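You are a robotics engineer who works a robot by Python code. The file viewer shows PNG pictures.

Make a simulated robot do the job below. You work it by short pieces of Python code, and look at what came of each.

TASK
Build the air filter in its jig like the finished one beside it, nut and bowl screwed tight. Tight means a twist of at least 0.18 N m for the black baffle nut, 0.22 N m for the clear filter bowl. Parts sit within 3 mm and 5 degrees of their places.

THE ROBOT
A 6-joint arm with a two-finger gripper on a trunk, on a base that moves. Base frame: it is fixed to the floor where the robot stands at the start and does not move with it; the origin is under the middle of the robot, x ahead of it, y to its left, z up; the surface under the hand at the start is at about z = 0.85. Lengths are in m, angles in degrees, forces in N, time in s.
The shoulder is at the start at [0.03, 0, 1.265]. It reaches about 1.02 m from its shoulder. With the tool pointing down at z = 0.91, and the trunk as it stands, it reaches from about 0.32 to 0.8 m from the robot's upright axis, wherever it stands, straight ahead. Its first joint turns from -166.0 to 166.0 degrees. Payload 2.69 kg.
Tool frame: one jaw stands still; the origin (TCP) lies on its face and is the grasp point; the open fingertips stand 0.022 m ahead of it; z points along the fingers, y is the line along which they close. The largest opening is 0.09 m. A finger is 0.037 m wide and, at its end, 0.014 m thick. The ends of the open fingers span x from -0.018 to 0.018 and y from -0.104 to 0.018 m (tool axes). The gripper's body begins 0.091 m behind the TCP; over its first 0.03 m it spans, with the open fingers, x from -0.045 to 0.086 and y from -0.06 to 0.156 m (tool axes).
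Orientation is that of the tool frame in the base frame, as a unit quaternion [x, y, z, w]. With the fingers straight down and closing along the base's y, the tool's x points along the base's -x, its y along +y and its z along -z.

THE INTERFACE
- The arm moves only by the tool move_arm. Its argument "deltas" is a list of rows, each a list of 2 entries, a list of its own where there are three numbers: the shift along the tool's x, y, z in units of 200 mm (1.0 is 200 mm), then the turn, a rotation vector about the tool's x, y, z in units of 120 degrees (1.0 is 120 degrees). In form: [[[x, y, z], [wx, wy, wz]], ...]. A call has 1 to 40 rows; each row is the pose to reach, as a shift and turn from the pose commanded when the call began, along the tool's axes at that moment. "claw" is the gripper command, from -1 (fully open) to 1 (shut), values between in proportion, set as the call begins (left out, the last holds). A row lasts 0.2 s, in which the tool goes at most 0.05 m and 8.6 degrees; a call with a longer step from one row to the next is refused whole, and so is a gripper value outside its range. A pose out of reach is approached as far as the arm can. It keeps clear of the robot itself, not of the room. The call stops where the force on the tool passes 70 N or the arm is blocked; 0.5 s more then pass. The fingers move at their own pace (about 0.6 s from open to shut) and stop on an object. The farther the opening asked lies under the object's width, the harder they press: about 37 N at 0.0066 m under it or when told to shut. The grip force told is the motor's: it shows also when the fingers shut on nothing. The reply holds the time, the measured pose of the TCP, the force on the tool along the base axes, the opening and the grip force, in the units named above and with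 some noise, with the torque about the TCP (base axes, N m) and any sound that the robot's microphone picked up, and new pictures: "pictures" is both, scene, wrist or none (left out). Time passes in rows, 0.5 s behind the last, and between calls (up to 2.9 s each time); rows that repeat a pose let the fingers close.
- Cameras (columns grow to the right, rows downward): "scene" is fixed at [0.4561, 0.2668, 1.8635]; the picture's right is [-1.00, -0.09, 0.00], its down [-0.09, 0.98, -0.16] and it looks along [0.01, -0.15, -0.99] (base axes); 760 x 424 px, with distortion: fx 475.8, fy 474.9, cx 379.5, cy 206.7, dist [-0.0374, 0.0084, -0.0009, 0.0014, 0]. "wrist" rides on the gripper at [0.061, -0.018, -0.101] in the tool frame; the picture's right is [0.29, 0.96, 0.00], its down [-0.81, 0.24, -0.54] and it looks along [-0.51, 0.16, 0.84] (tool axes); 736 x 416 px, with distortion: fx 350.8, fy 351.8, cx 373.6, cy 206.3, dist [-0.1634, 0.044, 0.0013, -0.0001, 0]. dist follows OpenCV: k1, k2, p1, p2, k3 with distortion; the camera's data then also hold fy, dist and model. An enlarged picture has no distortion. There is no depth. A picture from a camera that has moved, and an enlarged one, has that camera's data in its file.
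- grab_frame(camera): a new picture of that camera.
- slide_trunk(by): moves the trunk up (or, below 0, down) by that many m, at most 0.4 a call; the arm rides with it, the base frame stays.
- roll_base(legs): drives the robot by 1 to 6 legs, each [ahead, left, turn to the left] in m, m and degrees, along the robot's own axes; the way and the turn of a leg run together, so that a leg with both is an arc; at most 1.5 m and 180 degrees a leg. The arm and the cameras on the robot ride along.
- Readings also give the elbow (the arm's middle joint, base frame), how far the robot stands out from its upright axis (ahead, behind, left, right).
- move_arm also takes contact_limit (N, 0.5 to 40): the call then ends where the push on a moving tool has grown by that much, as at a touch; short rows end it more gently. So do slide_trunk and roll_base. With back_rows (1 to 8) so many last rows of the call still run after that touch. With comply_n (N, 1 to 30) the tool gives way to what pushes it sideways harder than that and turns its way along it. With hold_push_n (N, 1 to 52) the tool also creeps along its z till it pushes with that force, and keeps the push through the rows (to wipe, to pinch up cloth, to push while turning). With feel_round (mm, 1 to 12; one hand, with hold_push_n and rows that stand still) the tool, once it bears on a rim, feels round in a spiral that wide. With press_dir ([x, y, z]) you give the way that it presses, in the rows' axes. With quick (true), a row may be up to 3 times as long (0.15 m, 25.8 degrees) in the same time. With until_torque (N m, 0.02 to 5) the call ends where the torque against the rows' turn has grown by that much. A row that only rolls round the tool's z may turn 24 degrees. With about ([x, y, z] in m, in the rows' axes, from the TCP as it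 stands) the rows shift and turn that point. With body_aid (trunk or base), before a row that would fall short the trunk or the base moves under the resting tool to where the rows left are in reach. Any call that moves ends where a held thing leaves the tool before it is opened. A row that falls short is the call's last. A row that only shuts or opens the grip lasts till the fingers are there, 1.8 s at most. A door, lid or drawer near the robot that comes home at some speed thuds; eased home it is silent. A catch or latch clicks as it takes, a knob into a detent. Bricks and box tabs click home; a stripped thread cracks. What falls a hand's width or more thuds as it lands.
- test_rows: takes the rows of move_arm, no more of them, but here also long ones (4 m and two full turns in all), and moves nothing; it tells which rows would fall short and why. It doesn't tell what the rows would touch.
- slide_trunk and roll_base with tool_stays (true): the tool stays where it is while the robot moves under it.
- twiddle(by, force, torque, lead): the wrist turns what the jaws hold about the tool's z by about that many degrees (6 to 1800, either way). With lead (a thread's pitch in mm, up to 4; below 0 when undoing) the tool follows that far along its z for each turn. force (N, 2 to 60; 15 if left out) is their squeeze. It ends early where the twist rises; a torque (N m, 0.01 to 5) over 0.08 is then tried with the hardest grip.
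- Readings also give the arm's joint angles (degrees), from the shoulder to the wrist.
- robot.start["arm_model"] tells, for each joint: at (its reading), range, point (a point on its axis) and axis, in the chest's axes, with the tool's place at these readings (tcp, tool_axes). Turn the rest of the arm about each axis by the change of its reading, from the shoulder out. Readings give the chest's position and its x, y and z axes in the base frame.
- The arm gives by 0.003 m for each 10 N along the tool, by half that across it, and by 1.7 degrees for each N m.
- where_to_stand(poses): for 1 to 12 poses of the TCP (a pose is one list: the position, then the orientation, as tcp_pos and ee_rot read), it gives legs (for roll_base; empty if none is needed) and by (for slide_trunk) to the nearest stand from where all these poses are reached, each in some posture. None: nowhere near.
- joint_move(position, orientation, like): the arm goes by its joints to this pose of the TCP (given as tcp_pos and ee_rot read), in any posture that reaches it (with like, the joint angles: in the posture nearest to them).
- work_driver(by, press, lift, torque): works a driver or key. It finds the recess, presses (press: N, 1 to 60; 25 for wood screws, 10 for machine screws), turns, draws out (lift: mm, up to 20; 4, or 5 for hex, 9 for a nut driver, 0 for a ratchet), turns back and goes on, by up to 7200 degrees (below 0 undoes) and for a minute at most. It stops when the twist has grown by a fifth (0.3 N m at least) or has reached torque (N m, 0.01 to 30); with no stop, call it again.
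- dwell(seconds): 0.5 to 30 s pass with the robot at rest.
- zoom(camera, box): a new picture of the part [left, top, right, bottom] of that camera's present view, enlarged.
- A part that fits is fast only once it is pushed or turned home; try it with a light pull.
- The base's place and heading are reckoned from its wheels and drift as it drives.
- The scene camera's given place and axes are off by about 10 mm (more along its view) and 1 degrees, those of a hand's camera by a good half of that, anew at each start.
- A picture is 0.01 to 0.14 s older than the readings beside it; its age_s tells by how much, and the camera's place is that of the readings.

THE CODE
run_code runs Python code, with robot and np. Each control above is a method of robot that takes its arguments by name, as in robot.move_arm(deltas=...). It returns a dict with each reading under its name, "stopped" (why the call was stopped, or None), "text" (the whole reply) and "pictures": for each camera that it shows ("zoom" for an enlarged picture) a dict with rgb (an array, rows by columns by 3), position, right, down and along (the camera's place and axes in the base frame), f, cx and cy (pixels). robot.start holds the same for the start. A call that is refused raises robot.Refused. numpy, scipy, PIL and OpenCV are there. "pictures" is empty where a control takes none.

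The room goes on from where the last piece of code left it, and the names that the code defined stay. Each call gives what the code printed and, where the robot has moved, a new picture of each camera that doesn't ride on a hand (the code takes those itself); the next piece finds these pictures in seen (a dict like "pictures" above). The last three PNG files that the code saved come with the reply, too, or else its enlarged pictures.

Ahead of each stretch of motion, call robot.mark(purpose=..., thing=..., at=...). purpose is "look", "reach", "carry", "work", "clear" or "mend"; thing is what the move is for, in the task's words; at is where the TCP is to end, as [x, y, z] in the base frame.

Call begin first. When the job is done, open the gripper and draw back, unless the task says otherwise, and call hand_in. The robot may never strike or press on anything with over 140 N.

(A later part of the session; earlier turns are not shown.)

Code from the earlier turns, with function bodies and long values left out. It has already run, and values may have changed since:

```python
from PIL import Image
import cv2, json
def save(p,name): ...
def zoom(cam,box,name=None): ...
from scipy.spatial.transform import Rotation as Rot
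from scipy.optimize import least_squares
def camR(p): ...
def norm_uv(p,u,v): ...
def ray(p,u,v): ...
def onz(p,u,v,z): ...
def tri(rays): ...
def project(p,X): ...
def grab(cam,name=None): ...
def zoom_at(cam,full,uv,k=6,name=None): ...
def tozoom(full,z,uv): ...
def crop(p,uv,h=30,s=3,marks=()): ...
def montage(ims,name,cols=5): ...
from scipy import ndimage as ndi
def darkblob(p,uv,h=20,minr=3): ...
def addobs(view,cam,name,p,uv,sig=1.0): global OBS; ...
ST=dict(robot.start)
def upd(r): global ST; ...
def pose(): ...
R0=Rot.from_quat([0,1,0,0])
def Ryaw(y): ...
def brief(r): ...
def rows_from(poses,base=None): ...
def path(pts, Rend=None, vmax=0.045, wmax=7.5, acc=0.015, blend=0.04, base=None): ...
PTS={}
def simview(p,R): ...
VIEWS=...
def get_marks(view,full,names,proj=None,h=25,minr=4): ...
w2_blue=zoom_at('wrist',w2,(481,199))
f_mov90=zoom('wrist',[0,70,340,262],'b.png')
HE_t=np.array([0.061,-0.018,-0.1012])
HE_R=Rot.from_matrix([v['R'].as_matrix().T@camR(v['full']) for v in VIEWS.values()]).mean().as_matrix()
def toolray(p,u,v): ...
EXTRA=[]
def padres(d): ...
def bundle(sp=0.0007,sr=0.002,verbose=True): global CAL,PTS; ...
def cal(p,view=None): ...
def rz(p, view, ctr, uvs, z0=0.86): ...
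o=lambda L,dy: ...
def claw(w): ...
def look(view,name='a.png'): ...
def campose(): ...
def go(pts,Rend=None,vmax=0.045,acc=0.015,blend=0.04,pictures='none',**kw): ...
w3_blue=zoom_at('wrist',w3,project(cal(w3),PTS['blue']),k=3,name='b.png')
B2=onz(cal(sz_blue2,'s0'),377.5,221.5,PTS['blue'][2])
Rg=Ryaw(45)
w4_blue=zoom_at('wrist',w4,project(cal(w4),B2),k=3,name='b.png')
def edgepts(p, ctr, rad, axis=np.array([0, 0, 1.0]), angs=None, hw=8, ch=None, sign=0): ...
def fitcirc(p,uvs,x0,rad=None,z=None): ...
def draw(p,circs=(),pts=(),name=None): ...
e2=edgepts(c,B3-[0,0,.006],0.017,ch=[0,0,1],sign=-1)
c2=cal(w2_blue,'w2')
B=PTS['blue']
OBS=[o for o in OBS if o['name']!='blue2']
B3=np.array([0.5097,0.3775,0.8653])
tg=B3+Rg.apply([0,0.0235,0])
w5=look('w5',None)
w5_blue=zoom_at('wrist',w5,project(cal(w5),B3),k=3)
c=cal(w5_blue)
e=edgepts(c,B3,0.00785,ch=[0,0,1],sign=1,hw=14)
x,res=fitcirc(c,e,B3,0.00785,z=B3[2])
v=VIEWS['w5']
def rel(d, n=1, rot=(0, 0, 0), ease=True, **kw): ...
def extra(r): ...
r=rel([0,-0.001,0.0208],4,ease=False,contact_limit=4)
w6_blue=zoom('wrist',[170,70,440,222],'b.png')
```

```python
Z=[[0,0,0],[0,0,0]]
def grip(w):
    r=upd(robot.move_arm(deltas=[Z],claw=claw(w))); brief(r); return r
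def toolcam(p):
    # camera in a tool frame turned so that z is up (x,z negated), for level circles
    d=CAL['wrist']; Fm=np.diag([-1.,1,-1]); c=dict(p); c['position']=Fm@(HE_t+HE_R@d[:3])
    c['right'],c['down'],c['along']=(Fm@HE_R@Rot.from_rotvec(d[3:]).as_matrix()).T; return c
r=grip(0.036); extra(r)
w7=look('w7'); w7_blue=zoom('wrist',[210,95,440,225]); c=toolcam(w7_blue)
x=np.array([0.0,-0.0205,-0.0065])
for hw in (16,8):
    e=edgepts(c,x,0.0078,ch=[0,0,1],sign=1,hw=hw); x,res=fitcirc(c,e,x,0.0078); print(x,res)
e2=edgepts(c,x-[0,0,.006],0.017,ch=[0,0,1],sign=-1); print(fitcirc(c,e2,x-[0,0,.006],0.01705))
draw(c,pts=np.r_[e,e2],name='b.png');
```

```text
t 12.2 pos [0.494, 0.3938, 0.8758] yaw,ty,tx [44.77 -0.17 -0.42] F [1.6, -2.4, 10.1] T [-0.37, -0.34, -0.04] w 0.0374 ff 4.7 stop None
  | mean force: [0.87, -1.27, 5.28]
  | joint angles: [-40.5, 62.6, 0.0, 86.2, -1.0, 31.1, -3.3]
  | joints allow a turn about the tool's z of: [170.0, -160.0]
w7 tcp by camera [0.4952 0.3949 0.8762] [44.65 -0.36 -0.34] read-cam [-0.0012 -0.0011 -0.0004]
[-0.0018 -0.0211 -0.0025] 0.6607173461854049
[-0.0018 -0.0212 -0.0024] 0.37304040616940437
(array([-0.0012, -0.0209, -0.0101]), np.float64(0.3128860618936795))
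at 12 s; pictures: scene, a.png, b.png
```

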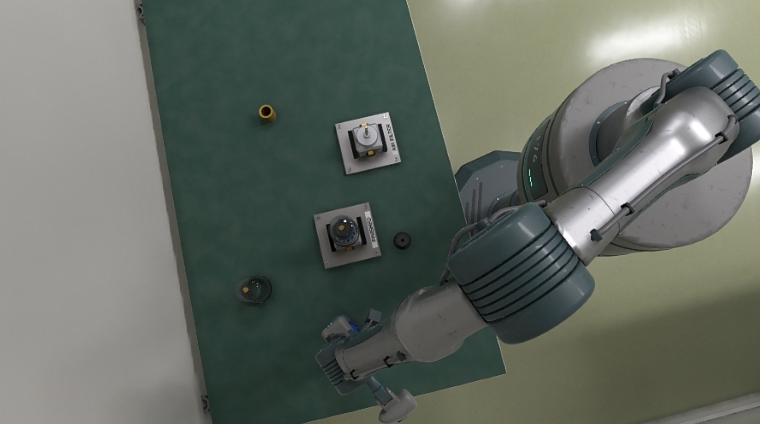

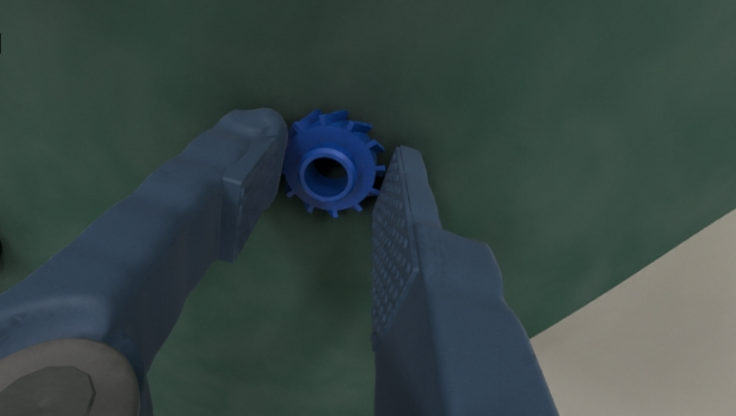

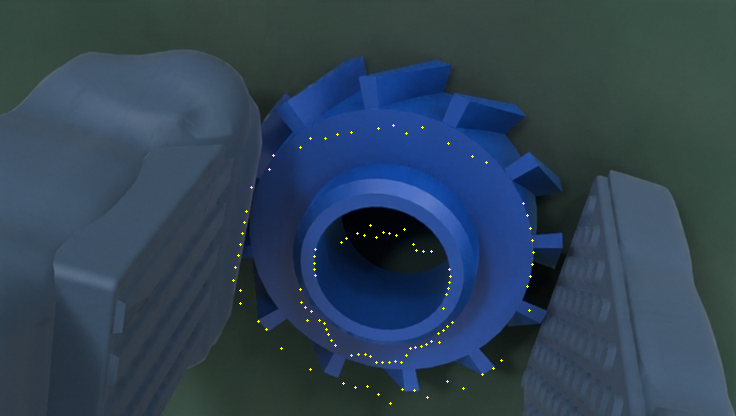

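```python
def fitring(c,uv,z0,rad,ch=None,sign=0,hws=(10,6),angs=None):
    x=onz(c,*uv,z0)
    for hw in hws:
        e=edgepts(c,x,rad,ch=ch,sign=sign,hw=hw,angs=angs); x,res=fitcirc(c,e,x,rad)
    return x,res,e
x,res,e=fitring(c,(382,267),-0.0105,0.0078,[0,0,1],1); print(x,res)
e2=edgepts(c,x-[0,0,.006],0.017,ch=[0,0,1],sign=-1); print(fitcirc(c,e2,x-[0,0,.006],0.01705))
draw(c,pts=np.r_[e,e2],name='b.png');
c6=toolcam(w6_blue); x,res,e=fitring(c6,(430,312),-0.0065,0.0078,[0,0,1],1); print('before',x,res)
c5=toolcam(w5_blue); x,res,e=fitring(c5,(390,222),-0.027,0.0078,[0,0,1],1); print('w5',x,res)
for nm,p_,uvs in (('37',w7_blue,[(222,146),(112,278),(190,50),(245,80),(260,112),(195,366)]),):
    for uv in uvs:
        o_,d_=toolray(p_,*uv); print(nm,uv,[o_+d_*(x-o_[0])/d_[0] for x in (0.013,0.0,-0.013)])
```

```text
[-0.0013 -0.0216 -0.0096] 0.08682886290065778
(array([-0.0013, -0.0212, -0.0155]), np.float64(0.2241867773364152))
before [-0.0006 -0.0225 -0.0068] 0.0019344243680202017
w5 [ 0.0003 -0.0239 -0.0272] 0.0029179029281622103
37 (222, 146) [array([ 0.013 , -0.0404,  0.0049]), array([ 0.    , -0.0455,  0.0337]), array([-0.013 , -0.0506,  0.0625])]
37 (112, 278) [array([ 0.013 , -0.0419, -0.0248]), array([ 0.    , -0.0474, -0.0042]), array([-0.013 , -0.0529,  0.0163])]
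37 (190, 50) [array([ 0.013 , -0.0502,  0.0293]), array([ 0.    , -0.058 ,  0.0648]), array([-0.013 , -0.0658,  0.1004])]
37 (245, 80) [array([ 0.013 , -0.0425,  0.0248]), array([ 0.    , -0.0482,  0.059 ]), array([-0.013 , -0.0539,  0.0932])]
37 (260, 112) [array([ 0.013 , -0.039 ,  0.0165]), array([ 0.    , -0.0437,  0.0485]), array([-0.013 , -0.0484,  0.0804])]
37 (195, 366) [array([ 0.013 , -0.033 , -0.0337]), array([ 0.    , -0.0361, -0.0155]), array([-0.013 , -0.0392,  0.0026])]
at 12 s; pictures: b.png
```

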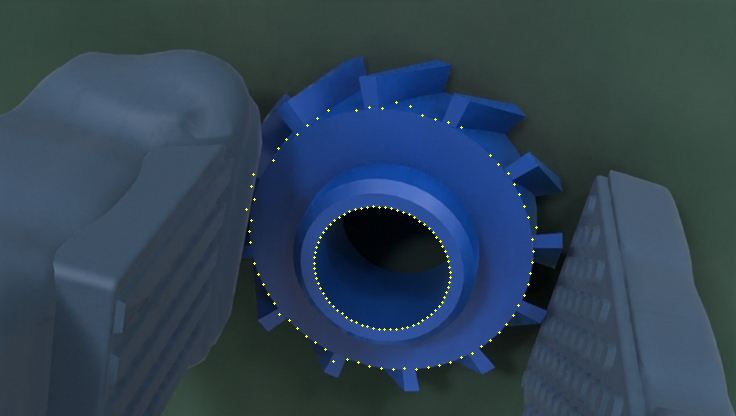

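```python
def axis_of(x): a=np.array([x[3],x[4],1.]); return a/np.linalg.norm(a)
def ringres(c,x,dz,rad,E):
    a=axis_of(x); ctr=x[:3]+a*dz; Rm=camR(c); o_=np.array(c['position'])
    D=np.c_[(E[:,0]-c['cx'])/c['f'],(E[:,1]-c['cy'])/c['f'],np.ones(len(E))]@Rm.T
    P=o_+D*(((ctr-o_)@a)/(D@a))[:,None]
    return 1000*(np.linalg.norm(P-ctr,axis=1)-rad)
def fitpart(c,x0,rings,hws=(10,6,4),tilt=True,name=None,fixz=False):
    x=np.r_[x0,0,0][:5].astype(float)
    free=[0,1]+([] if fixz else [2])+([3,4] if tilt else [])
    for hw in hws:
        a=axis_of(x); Es=[edgepts(c,x[:3]+a*g['dz'],g['r'],a,angs=g.get('angs'),hw=hw,ch=g.get('ch'),sign=g.get('sign',0)) for g in rings]
        def f(y):
            xx=x.copy(); xx[free]=y
            return np.concatenate([ringres(c,xx,g['dz'],g['r'],E) for g,E in zip(rings,Es) if len(E)])
        s=least_squares(f,x[free],x_scale=1e-3,loss='cauchy',f_scale=0.06); x[free]=s.x
    a=axis_of(x); print('pos',x[:3]*1000,'tilt deg',np.degrees(x[3:]).round(2),'res',[(round(float(np.median(ringres(c,x,g['dz'],g['r'],E))),3),round(float(np.median(np.abs(ringres(c,x,g['dz'],g['r'],E)))),3)) for g,E in zip(rings,Es) if len(E)])
    if name: draw(c,[(x[:3]+a*g['dz'],g['r'],a) for g in rings],np.concatenate([E for E in Es if len(E)]),name)
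    return x
BLUE=[dict(dz=0,r=.0078,ch=[0,0,1],sign=1),dict(dz=-.006,r=.01705,ch=[0,0,1],sign=-1)]
fitpart(c6,[-0.0006,-0.0225,-0.0068],BLUE)
x=fitpart(c,[-0.0013,-0.0216,-0.0096],BLUE[:1]); x=fitpart(c,x,BLUE,name='b.png')
```

```text
pos [ -0.4898 -22.4997  -7.0114] tilt deg [-0.06  0.16] res [(0.005, 0.005), (0.002, 0.035)]
pos [ -1.2575 -21.6184  -9.6373] tilt deg [-0.13 -3.43] res [(0.001, 0.001)]
pos [ -1.1287 -21.624   -9.8807] tilt deg [-0.11 -3.45] res [(0.033, 0.033), (-0.022, 0.031)]
at 12 s; pictures: b.png
```

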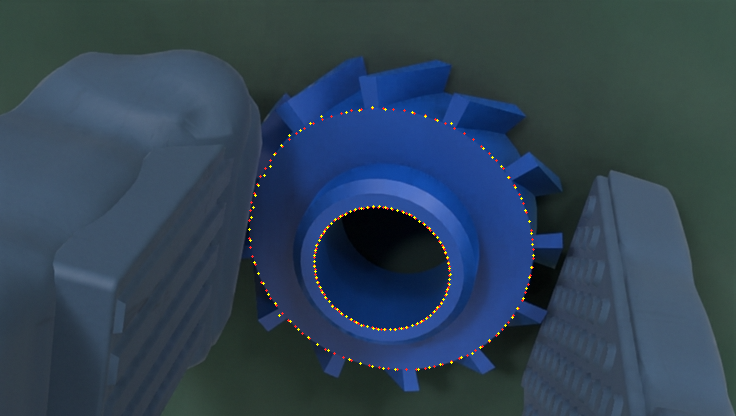

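```python
Rr=PTS['rod']
robot.mark(purpose='carry',thing='blue deflector',at=[float(Rr[0]),float(Rr[1]+0.021),0.938])
rows=[[[0,0,-d/0.2],[0,0,0]] for d in (0.002,0.004,0.007,0.013,0.02)]
r=upd(robot.move_arm(deltas=rows,claw=claw(0.033))); brief(r); extra(r)
w8=look('w8'); w8_blue=zoom('wrist',[210,95,440,225]); c=toolcam(w8_blue)
x=fitpart(c,x,BLUE[:1],hws=(14,8,4)); x=fitpart(c,x,BLUE,name='b.png')
```

```text
t 12.9 pos [0.4935, 0.3942, 0.8772] yaw,ty,tx [44.67 -0.45 -0.19] F [1.8, -1.1, 2.6] T [-0.08, -0.13, 0.03] w 0.0316 ff 1.2 stop stopped in row 3: the held thing left the tool; the commanded pose is now the measured one
  | joint angles: [-40.6, 62.2, 0.0, 86.8, -0.9, 30.6, -3.3]
  | joints allow a turn about the tool's z of: [170.0, -170.0]
  | stopped in row 3: the held thing left the tool; the commanded pose is now the measured one
w8 tcp by camera [0.4948 0.3949 0.8762] [44.65 -0.61 -0.1 ] read-cam [-0.0013 -0.0007  0.001 ]
pos [ -0.9158 -21.7428 -11.8083] tilt deg [ 0.23 -0.47] res [(0.001, 0.002)]
pos [ -0.8207 -21.7452 -11.984 ] tilt deg [ 0.26 -0.28] res [(0.003, 0.004), (0.0, 0.036)]
at 13 s; pictures: scene, a.png, b.png
```

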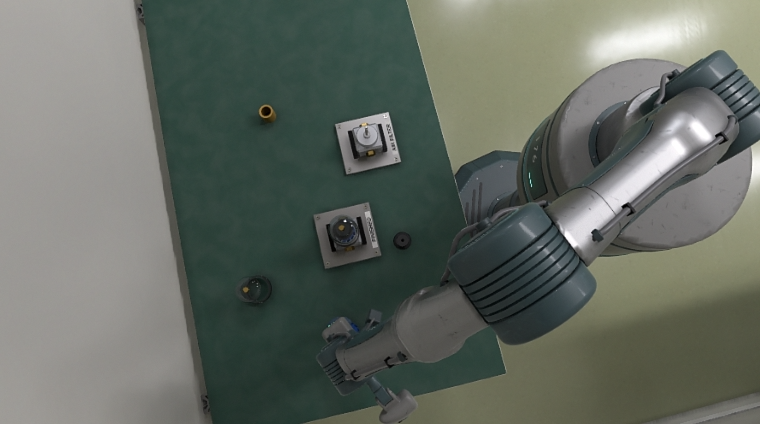

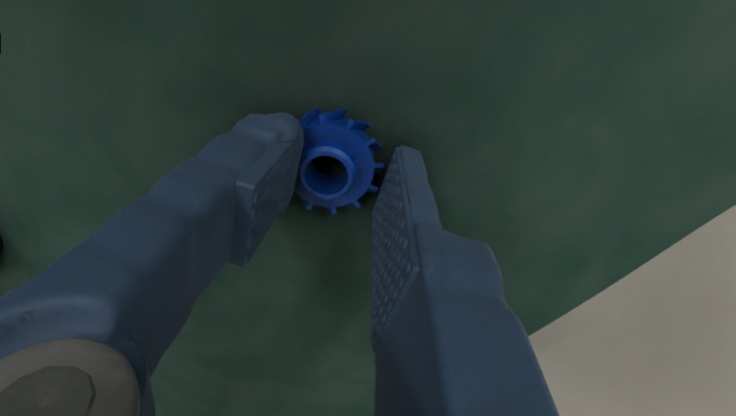

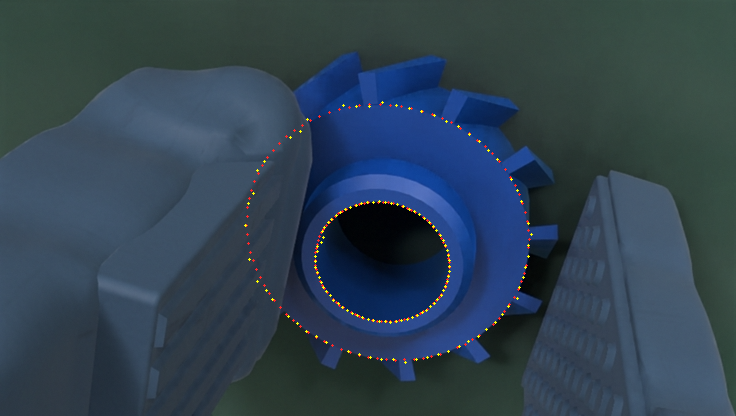

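```python
robot.mark(purpose='mend',thing='blue deflector',at=[0.493,0.395,0.866])
grip(0.052)
Rn=Rot.from_quat([VIEWS['w8']['R'].as_quat(),VIEWS['w8']['Rc'].as_quat(),ST['ee_rot']]).mean()
rv=(Rn.inv()*Ryaw(44.7)).as_rotvec(degrees=True); print(rv)
rows=[[[0.0005/0.2,0.0012/0.2,d/0.2],[float(t) for t in rv/120]] for d in (0.003,0.006,0.008,0.0095,0.011,0.0125,0.014,0.0155,0.017)]
r=upd(robot.move_arm(deltas=rows,contact_limit=3)); brief(r); extra(r)
w9=look('w9'); w9_blue=zoom('wrist',[170,90,440,242]); c=toolcam(w9_blue); save(w9_blue,'b.png')
```

```text
t 13.7 pos [0.4936, 0.394, 0.8777] yaw,ty,tx [44.67 -0.34 -0.23] F [-0.2, -0.4, 0.4] T [0.03, 0.0, -0.02] w 0.0515 ff 0.1 stop None
[-0.4496  0.2108 -0.0383]
t 15.1 pos [0.4925, 0.3942, 0.8722] yaw,ty,tx [44.77  0.06 -0.15] F [-0.8, 0.4, 0.4] T [-0.01, 0.0, 0.02] w 0.0515 ff 0.0 stop stopped in row 4: the force on the tool changed by as much as was asked; the commanded pose now lies on the row's line, as far along as the tool got
  | joint angles: [-40.5, 62.8, 0.0, 86.4, -0.2, 30.6, -4.1]
  | joints allow a turn about the tool's z of: [170.0, -160.0]
  | stopped in row 4: the force on the tool changed by as much as was asked; the commanded pose now lies on the row's line, as far along as the tool got
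w9 tcp by camera [0.4929 0.3952 0.8726] [44.87 -0.21 -0.05] read-cam [-0.0004 -0.001  -0.0004]
at 15 s; pictures: scene, a.png, b.png
```

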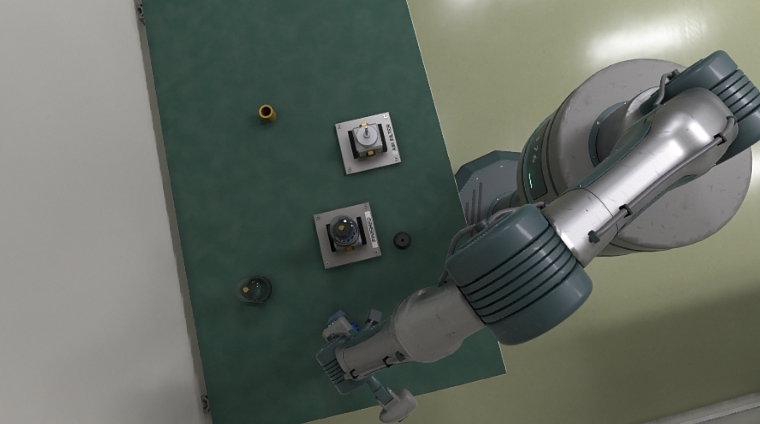

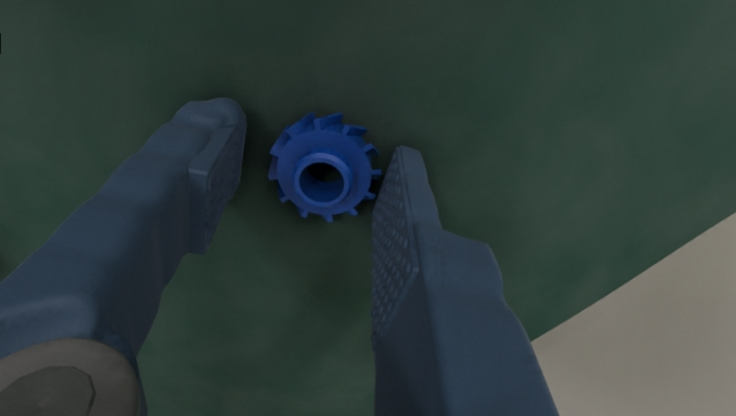

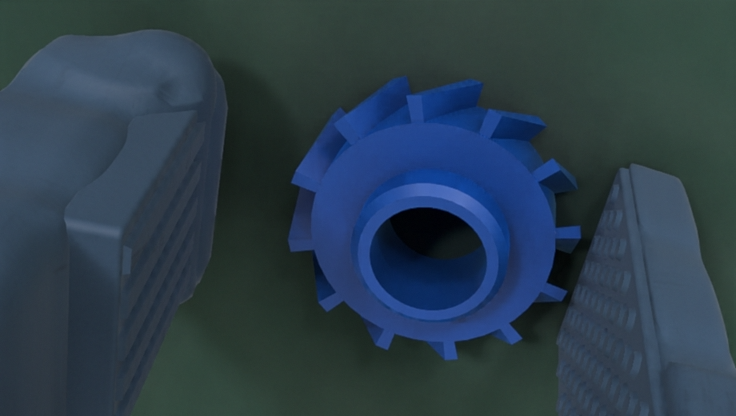

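```python
x9=fitpart(c,onz(c,427,259,-0.007),BLUE)
def sideview(p,xp,y0=-0.11,y1=0.02,z0=-0.05,z1=0.04,s=5000):
    c=toolcam(p); ys=np.arange(y0,y1,1/s); zs=np.arange(z0,z1,1/s); Y,Zz=np.meshgrid(ys,zs)
    P=np.stack([-xp*np.ones_like(Y),Y,-Zz],-1)-c['position']; q=P@camR(c)
    u=c['cx']+c['f']*q[...,0]/q[...,2]; v=c['cy']+c['f']*q[...,1]/q[...,2]
    im=cv2.remap(np.array(p['rgb']).astype(np.uint8),u.astype(np.float32),v.astype(np.float32),cv2.INTER_LINEAR)
    im=np.clip(im*1.8,0,255).astype(np.uint8)
    for y in np.arange(-0.1,0.021,0.01): cv2.line(im,(int((y-y0)*s),0),(int((y-y0)*s),im.shape[0]),(200,200,200),1); cv2.putText(im,'%d'%round(y*1000),(int((y-y0)*s)+2,12),0,.4,(255,255,0),1)
    for z in np.arange(-0.04,0.041,0.01): cv2.line(im,(0,int((z-z0)*s)),(im.shape[1],int((z-z0)*s)),(200,200,200),1); cv2.putText(im,'%d'%round(z*1000),(2,int((z-z0)*s)-2),0,.4,(255,255,0),1)
    return im
f51=zoom('wrist',[130,85,300,181]); f51b=zoom('wrist',[110,85,440,272])
Image.fromarray(np.clip(np.array(f51['rgb'])*1.8,0,255).astype(np.uint8)).save('a.png')
montage([sideview(p_,0.017) for p_ in (f_mov90,f51b,w7_blue,w8_blue)],'b.png',2)
zoom('scene',[305,295,385,345],'c.png');
```

```text
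pos [ -0.3518 -22.6426  -6.8568] tilt deg [-0.04 -0.05] res [(0.003, 0.003), (-0.001, 0.033)]
at 15 s; pictures: a.png, b.png, c.png
```

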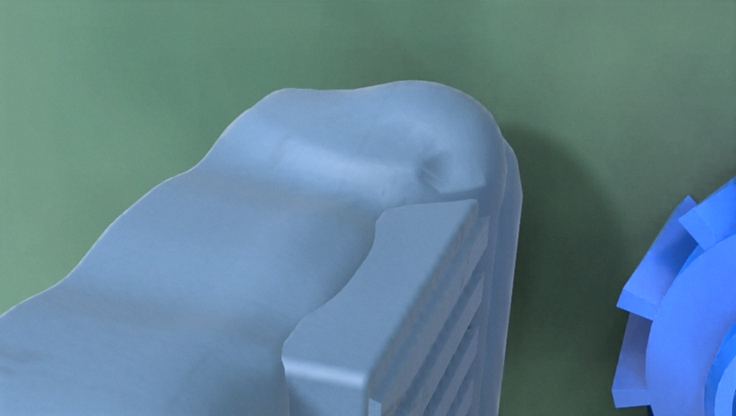

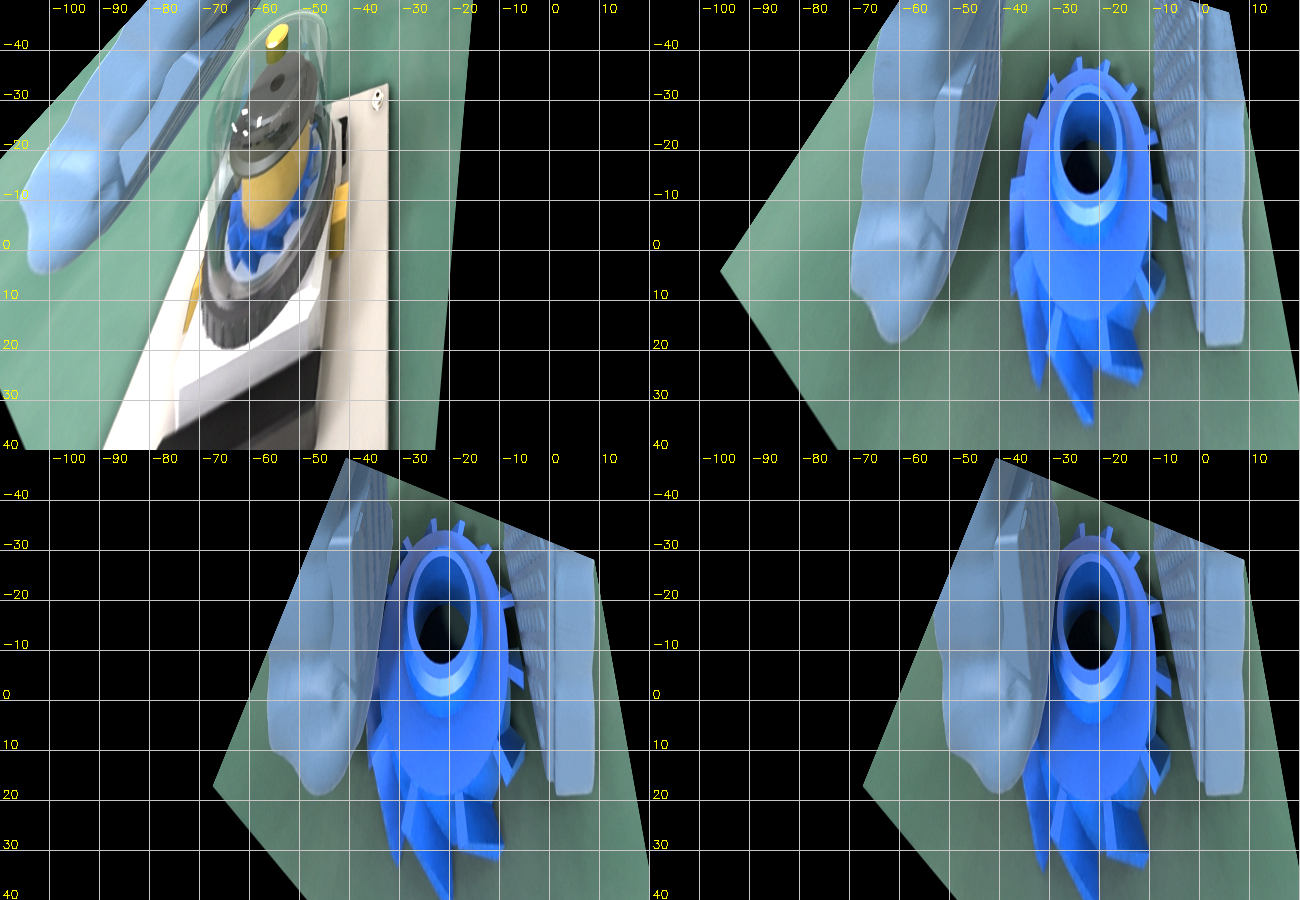

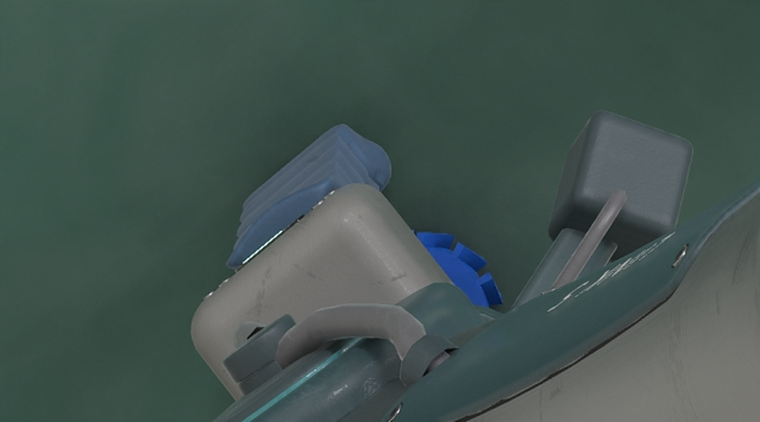

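```python
def rows(L): return [[[float(t)/0.2 for t in d],[float(t)/120 for t in w]] for d,w in L]
def mv(L,**kw):
    r=upd(robot.move_arm(deltas=rows(L),**kw)); brief(r); extra(r); return r
r=mv([((0,-0.0009,-0.002),(-3,0,0)),((0,-0.0018,-0.0035),(-6,0,0))]+[((0,-0.0018+0.0,z),(-6,0,0)) for z in (-0.0025,-0.0015,-0.0005,0.0005,0.0015,0.0025)],contact_limit=2.5)
w10=look('w10'); w10_blue=zoom('wrist',[170,90,440,242]); c=toolcam(w10_blue)
x10=fitpart(c,np.r_[-0.0004,-0.0216,-0.0056,0,np.radians(6)],BLUE[:1],hws=(16,10,5)); x10=fitpart(c,x10,BLUE,name='b.png')
```

```text
t 16.8 pos [0.494, 0.3931, 0.8741] yaw,ty,tx [44.57  4.08  3.9 ] F [0.1, 0.1, -0.1] T [-0.03, 0.0, -0.01] w 0.0515 ff 0.1 stop stopped in row 6: the force on the tool changed by as much as was asked; the commanded pose now lies on the row's line, as far along as the tool got
  | joint angles: [-38.1, 63.0, 0.0, 86.0, 10.7, 31.9, -15.7]
  | joints allow a turn about the tool's z of: [190.0, -150.0]
  | stopped in row 6: the force on the tool changed by as much as was asked; the commanded pose now lies on the row's line, as far along as the tool got
w10 tcp by camera [0.494  0.3929 0.8729] [44.63  3.94  4.  ] read-cam [-0.      0.0002  0.0012]
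pos [ -0.1913 -21.7718  -5.6805] tilt deg [0.19 5.81] res [(-0.0, 0.001)]
pos [ -0.029  -21.7714  -5.9675] tilt deg [0.11 5.64] res [(0.004, 0.004), (-0.0, 0.033)]
at 17 s; pictures: scene, a.png, b.png
```

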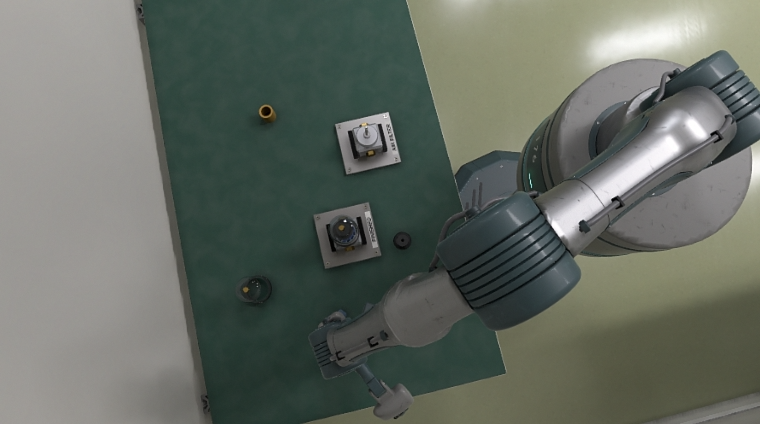

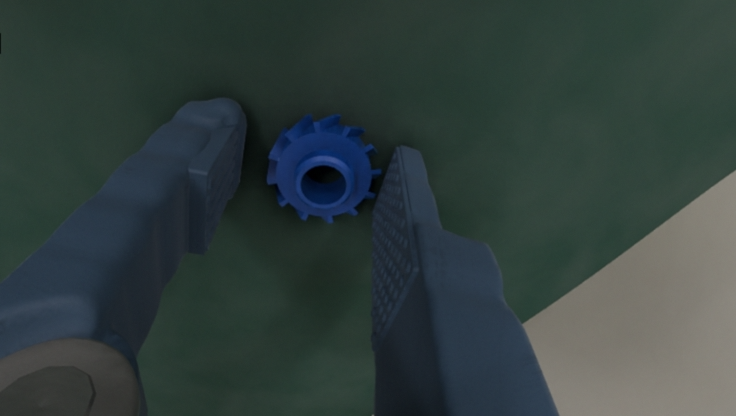

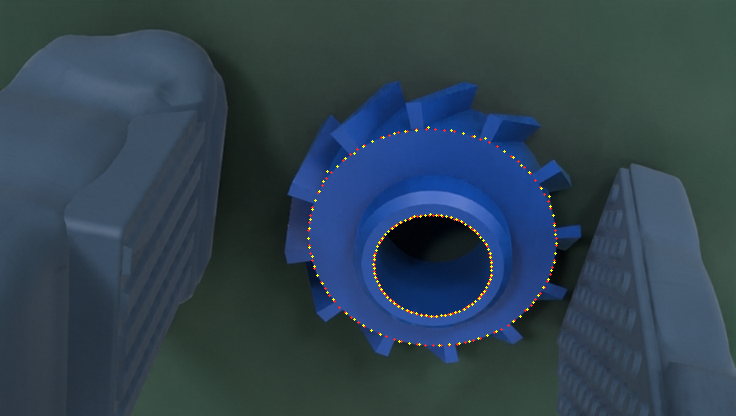

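```python
r=grip(0.036); extra(r)
w11=look('w11'); w11_blue=zoom('wrist',[210,95,440,235]); c=toolcam(w11_blue)
x11=fitpart(c,x10+[0,0.0015,0,0,0],BLUE[:1],hws=(16,10,5)); x11=fitpart(c,x11,BLUE,name='b.png')
```

```text
t 17.7 pos [0.4941, 0.3926, 0.8738] yaw,ty,tx [44.45  3.99  4.31] F [-0.1, 0.2, -0.1] T [-0.02, 0.03, -0.01] w 0.0396 ff 21.8 stop None
  | mean force: [0.22, -0.08, 0.72]
  | joint angles: [-37.9, 63.0, 0.0, 86.1, 11.4, 31.7, -16.5]
  | joints allow a turn about the tool's z of: [190.0, -150.0]
w11 tcp by camera [0.4946 0.3933 0.8737] [44.54  3.94  4.41] read-cam [-0.0005 -0.0007  0.0001]
pos [  0.1056 -19.5285  -4.9916] tilt deg [0.27 5.7 ] res [(0.0, 0.001)]
pos [  0.2385 -19.5151  -5.2348] tilt deg [0.29 5.65] res [(0.026, 0.026), (-0.012, 0.029)]
at 18 s; pictures: scene, a.png, b.png
```

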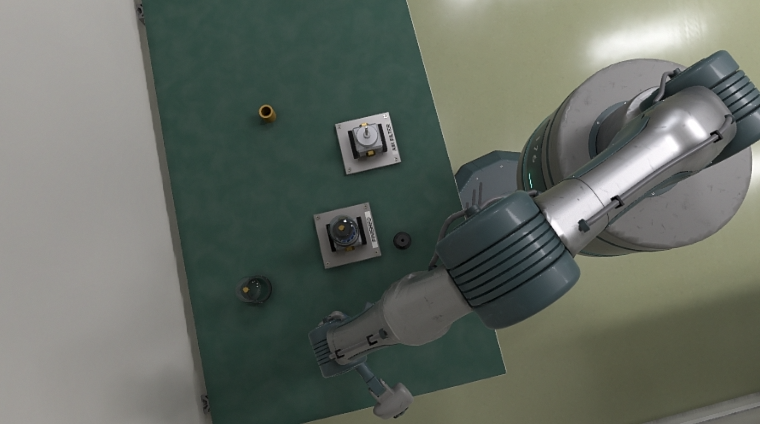

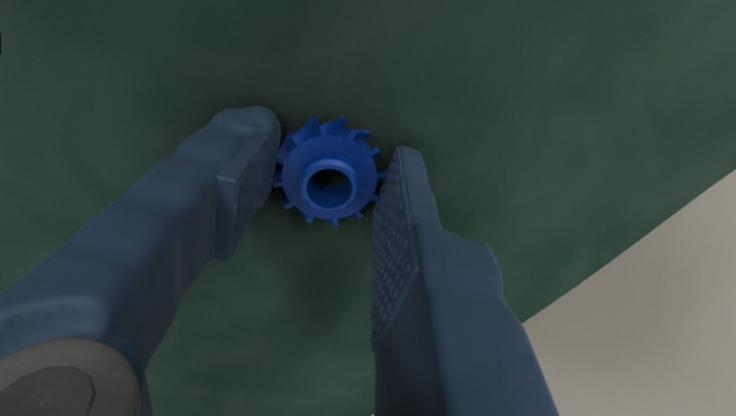

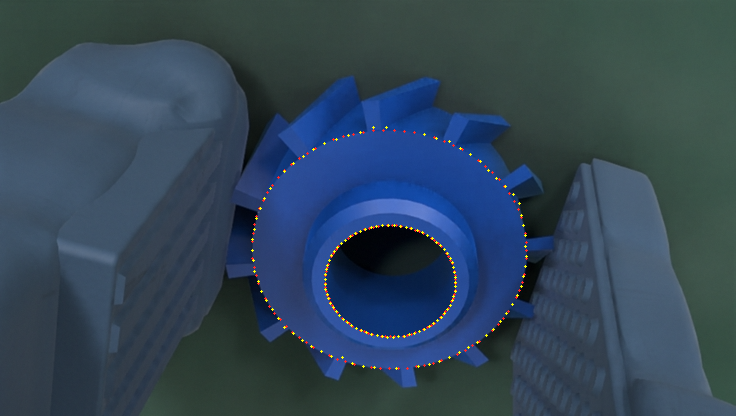

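```python
Fm=np.diag([-1.,1,-1])
def tcp_for(x,target,yaw):
    a=Fm@axis_of(x); pt=Fm@x[:3]; R=Ryaw(yaw); aw=R.apply(a)
    k=np.cross(aw,[0,0,1]); R=Rot.from_rotvec(k/max(np.linalg.norm(k),1e-12)*np.arcsin(np.linalg.norm(k)))*R
    return np.array(target)-R.apply(pt),R
Rr=PTS['rod']
pT,RT=tcp_for(x11,[Rr[0],Rr[1],Rr[2]+0.016+0.068],19); print(pT)
pE,_=tcp_for(x11,[Rr[0],Rr[1],0.911+0.016],19)
robot.mark(purpose='carry',thing='blue deflector',at=[float(t) for t in pE])
b=campose(); p=b[0]
P=path([p+[0,0,0.06],[0.48,0.24,1.06],pT],RT,base=b,blend=0.08,acc=0.012)
print(np.array([q for q,_ in P]))
print(robot.test_rows(deltas=rows_from(P,b))['text'])
r=upd(robot.move_arm(deltas=rows_from(P,b))); brief(r); extra(r)
w12=look('w12'); w12_blue=zoom('wrist',[210,95,440,235]); c=toolcam(w12_blue)
x12=fitpart(c,x11,BLUE[:1],hws=(12,8,5)); x12=fitpart(c,x12,BLUE)
w12_j=zoom_at('wrist',w12,project(cal(w12),Rr-[0,0,0.04]),k=4,name='b.png'); print(project(cal(w12_j),Rr))
```

```text
[ 0.505  -0.0153  1.0565]
[[ 0.4946  0.3933  0.8817]
 [ 0.4946  0.3933  0.9012]
 [ 0.4937  0.3839  0.9302]
 [ 0.4911  0.3565  0.9624]
 [ 0.488   0.3242  0.9906]
 [ 0.485   0.2908  1.0176]
 [ 0.4834  0.2539  1.0395]
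 [ 0.4841  0.2133  1.0534]
 [ 0.4868  0.1708  1.0587]
 [ 0.491   0.128   1.0584]
 [ 0.4951  0.0852  1.0579]
 [ 0.4993  0.0429  1.0573]
 [ 0.5023  0.0121  1.0568]
 [ 0.5042 -0.0073  1.0566]
 [ 0.505  -0.0153  1.0565]]
every row is in reach
t 21.9 pos [0.5071, -0.0139, 1.058] yaw,ty,tx [19.03  2.1   5.58] F [-0.1, -0.4, 0.4] T [0.0, 0.0, -0.02] w 0.0396 ff 21.7 stop None
  | joint angles: [4.4, 31.6, 0.0, 115.6, 9.2, 35.4, -31.2]
  | joints allow a turn about the tool's z of: [200.0, -140.0]
w12 tcp by camera [ 0.5051 -0.014   1.0568] [19.04  2.1   5.57] read-cam [0.002  0.0001 0.0012]
pos [  0.1085 -19.5202  -4.9936] tilt deg [0.08 5.55] res [(-0.0, 0.002)]
pos [  0.2359 -19.5144  -5.2186] tilt deg [0.21 5.56] res [(0.028, 0.028), (-0.03, 0.039)]
[377.2615 297.2981]
at 22 s; pictures: scene, a.png, b.png
```

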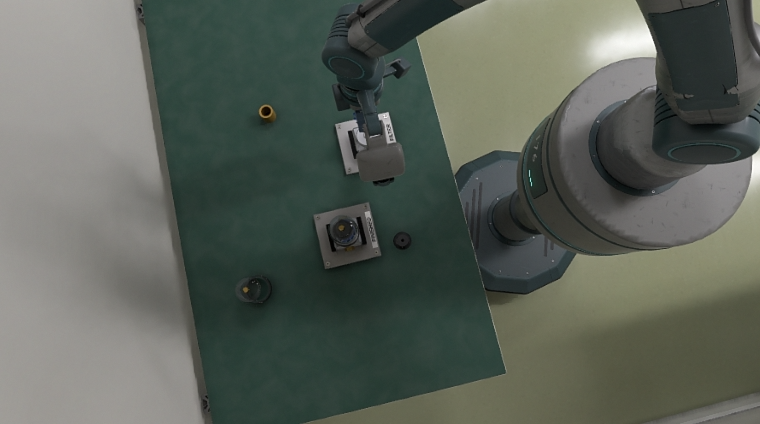

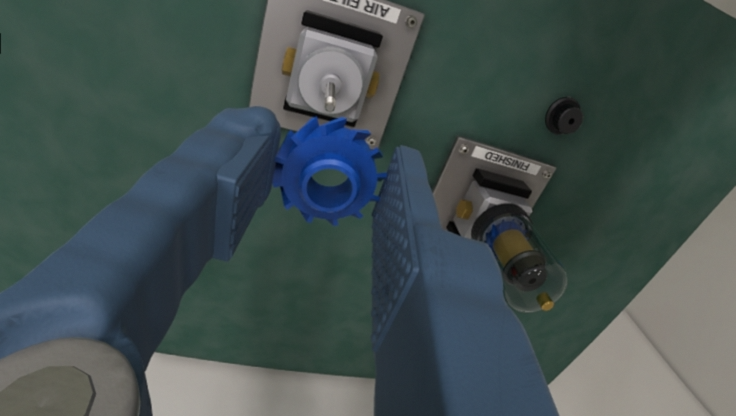

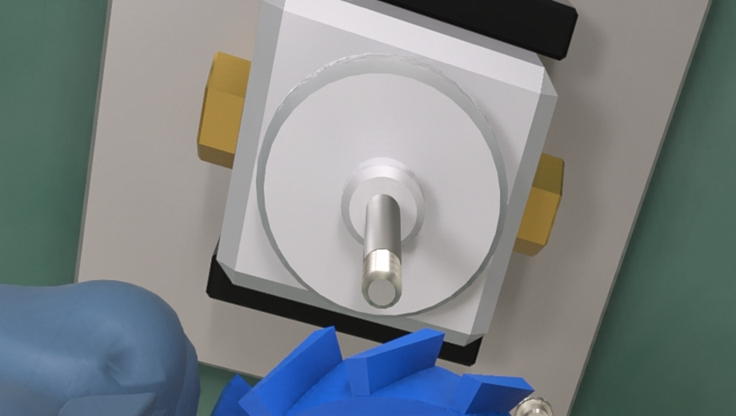

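```python
pc_=lambda p,X: project(cal(p),X)
M12=get_marks('w12',w12,['A3','F2','F3','nut'],proj=pc_,h=14,minr=5)
addobs('w12','wrist','rod',w12_j,(381.5,292),1)
zd=zoom_at('wrist',w12,pc_(w12,PTS['fdrain']-[0,0,.015]),name='a.png'); print(pc_(zd,PTS['fdrain']),pc_(zd,PTS['fnut']))
w12_fin=zoom_at('wrist',w12,(515,250),k=3,name='b.png')
```

```text
A3 [369.7392 147.1437] 12.5 [ 5.6601 -4.2054]
F2 [363.5033 216.5559] 9.8 [ 4.0333 -3.6578]
F3 [359.773  217.6649] 7.7 [ 3.6555 -2.4752]
nut [355.2132 217.4296] 17.4 [ 3.869  -3.0835]
[411.0508 283.0478] [315.5068 135.5863]
at 22 s; pictures: m.png, a.png, b.png
```

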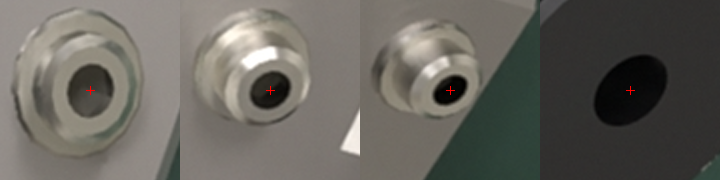

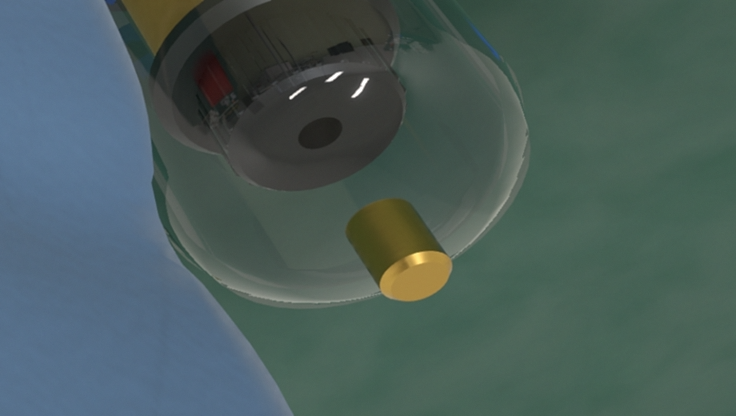

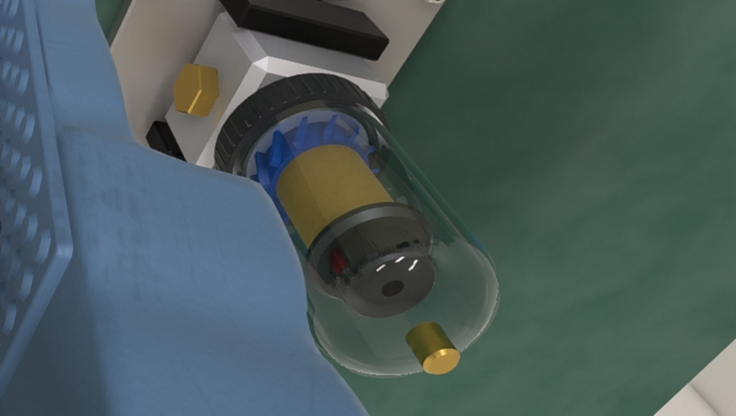

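```python
addobs('w12','wrist','fdrain',zd,(417.5,280.5),1.5); addobs('w12','wrist','fnut',zd,(320,132.5),1.5)
CAL0=CAL['wrist'].copy()
EXTRA[:]=[lambda d,X:(d[:3]-CAL0[:3])/0.0004]
bundle()
def truepose(view):
    # tool pose as the marks give it
    c=cal(VIEWS[view]['full'],view); d=CAL['wrist']
    Rt=camR(c)@(HE_R@Rot.from_rotvec(d[3:]).as_matrix()).T
    return np.array(c['position'])-Rt@(HE_t+HE_R@d[:3]),Rot.from_matrix(Rt)
def eul(R): return (R*R0.inv()).as_euler('zyx',degrees=True).round(2)
b=truepose('w12'); print(b[0],eul(b[1]))
c=toolcam(w12_blue); x12=fitpart(c,x12,BLUE)
Rr=PTS['rod']
BOSS=[dict(dz=0,r=.02165,sign=-1,angs=np.r_[40:320:5])]
xb=fitpart(cal(w12_j,'w12'),[Rr[0],Rr[1],0.911],BOSS,hws=(5,3),tilt=False,name='a.png')
pT,RT=tcp_for(x12,[Rr[0],Rr[1],0.911+0.016+0.02],19); print(pT,eul(RT))
```

```text
cost 5.838033628218648 n 104 scene [ 0.0013  0.0024 -0.013   0.0036 -0.0021  0.005 ] 
wrist [-0.004  -0.0012  0.0015  0.0058  0.0001 -0.0022] [0.0004 0.0004 0.0004 0.0026 0.0019 0.0027] cam in tool [ 0.0601 -0.0219 -0.0993]
w0 [ 0.0002 -0.0005 -0.0004  0.0013  0.0007 -0.0003]
w1 [-0.      0.0005  0.0005 -0.0012 -0.0009  0.0004]
w12 [-0.0004  0.0004  0.0001  0.     -0.0001 -0.0005]
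w2 [ 0.0002 -0.0004 -0.0002  0.0003  0.0004  0.0002]
A1 [ 0.5774 -0.0647  0.8628] [0.0012 0.0008 0.0011]
bdrain [0.7139 0.3078 0.9487] [0.0015 0.0015 0.0012]
blue [0.4209 0.3953 0.8654] [0.0013 0.0016 0.0014]
el [ 0.739  -0.0773  0.8833] [0.0017 0.0012 0.0016]
fdrain [0.5363 0.1758 0.9992] [0.0009 0.0009 0.0008]
fnut [0.5361 0.1757 0.9716] [0.0009 0.0009 0.0009]
nut [0.4165 0.1769 0.8653] [0.001  0.0009 0.0012]
rod [ 0.5108 -0.0331  0.9653] [0.0009 0.0007 0.001 ]
[]
[ 0.5056 -0.0141  1.0569] [19.06  2.09  5.55]
pos [  0.1462 -19.5381  -5.2511] tilt deg [0.27 5.55] res [(0.033, 0.033), (-0.028, 0.038)]
pos [511.2508 -32.9415 909.4114] tilt deg [0. 0.] res [(0.0, 0.003)]
[ 0.5045 -0.0153  0.9541] [18.93  1.54  5.32]
at 22 s; pictures: a.png
```

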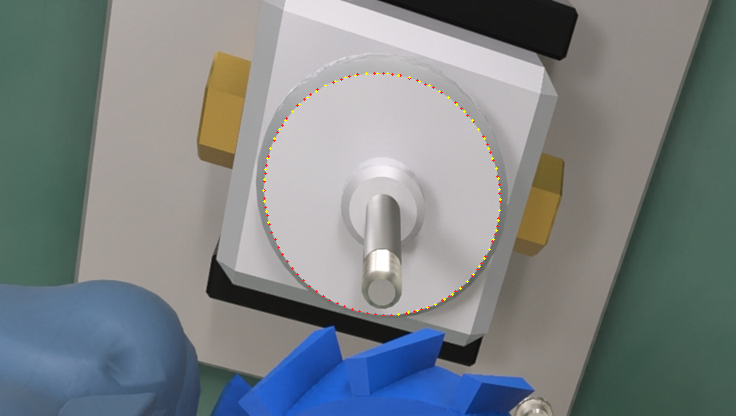

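```python
def gob(pts,Rend,b,vmax=0.045,acc=0.015,blend=0.04,**kw):
    rw=rows_from(path(pts,Rend,vmax=vmax,acc=acc,blend=blend,base=b),b)
    r=upd(robot.move_arm(deltas=rw,**kw)); print(len(rw),'rows',end=' '); brief(r); extra(r); return r
BOSS[0]['r']=0.0215
fitpart(cal(w12_j,'w12'),[Rr[0],Rr[1],0.911],BOSS,hws=(5,3),tilt=False)
pT,RT=tcp_for(x12,[Rr[0],Rr[1],0.911+0.016+0.012],19)
r=gob([pT],RT,b,vmax=0.018,acc=0.006)
w13=look('w13'); w13_blue=zoom('wrist',[190,80,470,260],'b.png'); c=toolcam(w13_blue)
x13=fitpart(c,x12,[dict(BLUE[0],angs=np.r_[60:300:5]),BLUE[1]],hws=(6,4))
print(project(cal(w13_blue),Rr),pT)
```

```text
pos [510.8917 -33.1564 911.1096] tilt deg [0. 0.] res [(0.002, 0.003)]
9 rows t 24.1 pos [0.5038, -0.0153, 0.9462] yaw,ty,tx [19.07  1.35  5.24] F [0.5, 0.2, 0.4] T [-0.03, 0.03, 0.02] w 0.0396 ff 21.6 stop None
  | joint angles: [4.5, 44.9, 0.0, 115.4, 13.7, 21.9, -36.4]
  | joints allow a turn about the tool's z of: [210.0, -130.0]
w13 tcp by camera [ 0.5041 -0.0147  0.9452] [19.1   1.34  5.12] read-cam [-0.0003 -0.0006  0.001 ]
pos [  0.1765 -19.5649  -5.3435] tilt deg [0.28 5.59] res [(0.005, 0.037), (-0.004, 0.07)]
[367.7965 365.8176] [ 0.5045 -0.0153  0.9461]
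at 24 s; pictures: scene, a.png, b.png
```

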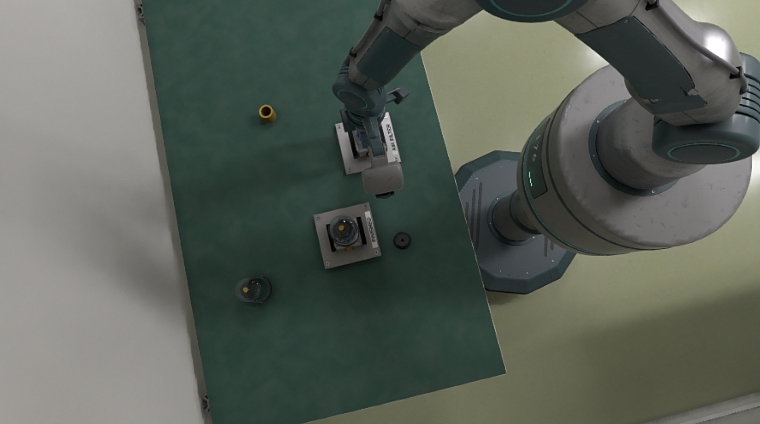

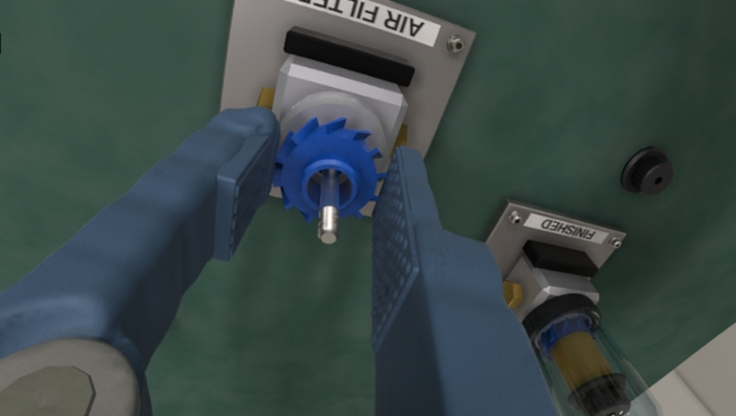

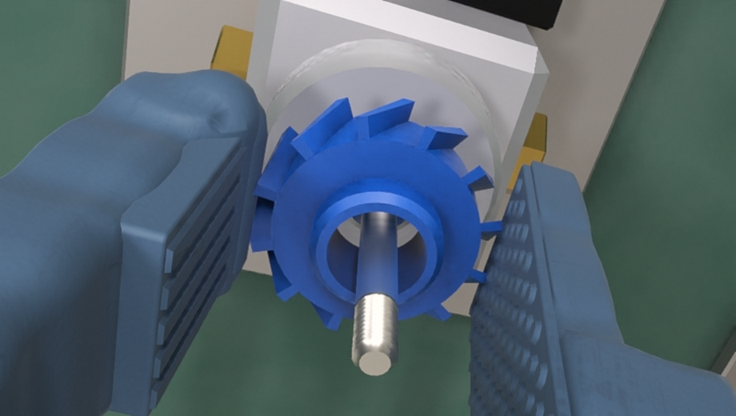

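```python
M13=get_marks('w13',w13,['A3','F2','F3','nut'],proj=pc_,h=20,minr=6)
addobs('w13','wrist','rod',w13_blue,(375.5,363),1)
bundle(verbose=False); Rr=PTS['rod']; print(Rr,CAL['v']['w13'])
b=truepose('w13'); print(b[0],eul(b[1]))
x12=fitpart(toolcam(w12_blue),x12,BLUE)
def held(b,x,dz=0): return b[0]+b[1].apply(Fm@(x[:3]+dz*axis_of(x))), b[1].apply(Fm@axis_of(x))
print(held(b,x12,-0.016))
```

```text
A3 [363.766  226.8617] 18.5 [3.2831 2.6119]
F2 [356.0067 204.2616] 12.0 [ 0.1201 -3.4877]
F3 [351.3574 198.7532] 8.6 [-3.346  -4.4779]
nut [356.5065 215.1785] 20.9 [-5.5681 -3.3963]
[ 0.5109 -0.0328  0.9649] [-0.0007  0.0002 -0.0007 -0.0002  0.0009  0.0006]
[ 0.5043 -0.0154  0.9459] [19.1   1.36  5.17]
pos [  0.1681 -19.4346  -5.2306] tilt deg [0.25 5.51] res [(0.026, 0.026), (-0.03, 0.038)]
(array([ 0.5107, -0.0332,  0.9228]), array([-0.0036,  0.0016,  1.    ]))
at 24 s; pictures: m.png
```

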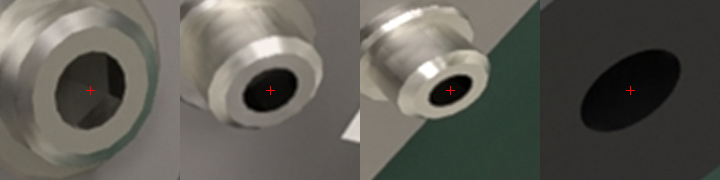

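```python
def line(b,pts,R): return rows_from([(np.array(p,float),R) for p in pts],b)
pT,RT=tcp_for(x12,[Rr[0],Rr[1],0.9107+0.016],19)
rw=line(b,[pT+[0,0,h] for h in (0.008,0.0055,0.003,0.0015,0.0003,-0.0009,-0.002)],RT)
r=upd(robot.move_arm(deltas=rw,contact_limit=3)); brief(r); extra(r)
w14=look('w14'); w14_blue=zoom('wrist',[190,80,470,280],'b.png'); c=toolcam(w14_blue)
x14=fitpart(c,x12,[dict(BLUE[0],angs=np.r_[60:300:5]),BLUE[1]],hws=(8,4))
M14=get_marks('w14',w14,['A3','F2','F3','nut'],proj=pc_,h=20,minr=6)
bundle(verbose=False); b=truepose('w14'); print(b[0],held(b,x14,-0.016),PTS['rod'])
```

```text
t 25.3 pos [0.505, -0.016, 0.9421] yaw,ty,tx [18.59  1.55  5.2 ] F [0.4, -0.8, -0.7] T [-0.05, -0.02, -0.01] w 0.0396 ff 21.7 stop stopped in row 3: the force on the tool changed by as much as was asked; the commanded pose now lies on the row's line, as far along as the tool got
  | joint angles: [4.4, 45.6, 0.0, 115.1, 14.0, 21.5, -36.2]
  | joints allow a turn about the tool's z of: [210.0, -130.0]
  | stopped in row 3: the force on the tool changed by as much as was asked; the commanded pose now lies on the row's line, as far along as the tool got
w14 tcp by camera [ 0.5056 -0.0155  0.9403] [18.62  1.35  5.24] read-cam [-0.0006 -0.0005  0.0018]
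pos [  0.2905 -19.46    -5.346 ] tilt deg [0.7  5.42] res [(-0.0, 0.008), (-0.002, 0.116)]
A3 [351.0053 228.3839] 18.9 [-9.3638  2.3487]
F2 [353.4149 213.0979] 12.2 [-6.8859  1.6452]
F3 [347.3361 203.1203] 8.8 [-4.8131  1.4259]
nut [354.9118 218.1814] 21.3 [-5.7923  0.8661]
[ 0.5051 -0.015   0.9402] (array([ 0.5114, -0.0328,  0.9171]), array([0.0054, 0.002 , 1.    ])) [ 0.5111 -0.0329  0.9649]
at 25 s; pictures: scene, a.png, b.png, m.png
```

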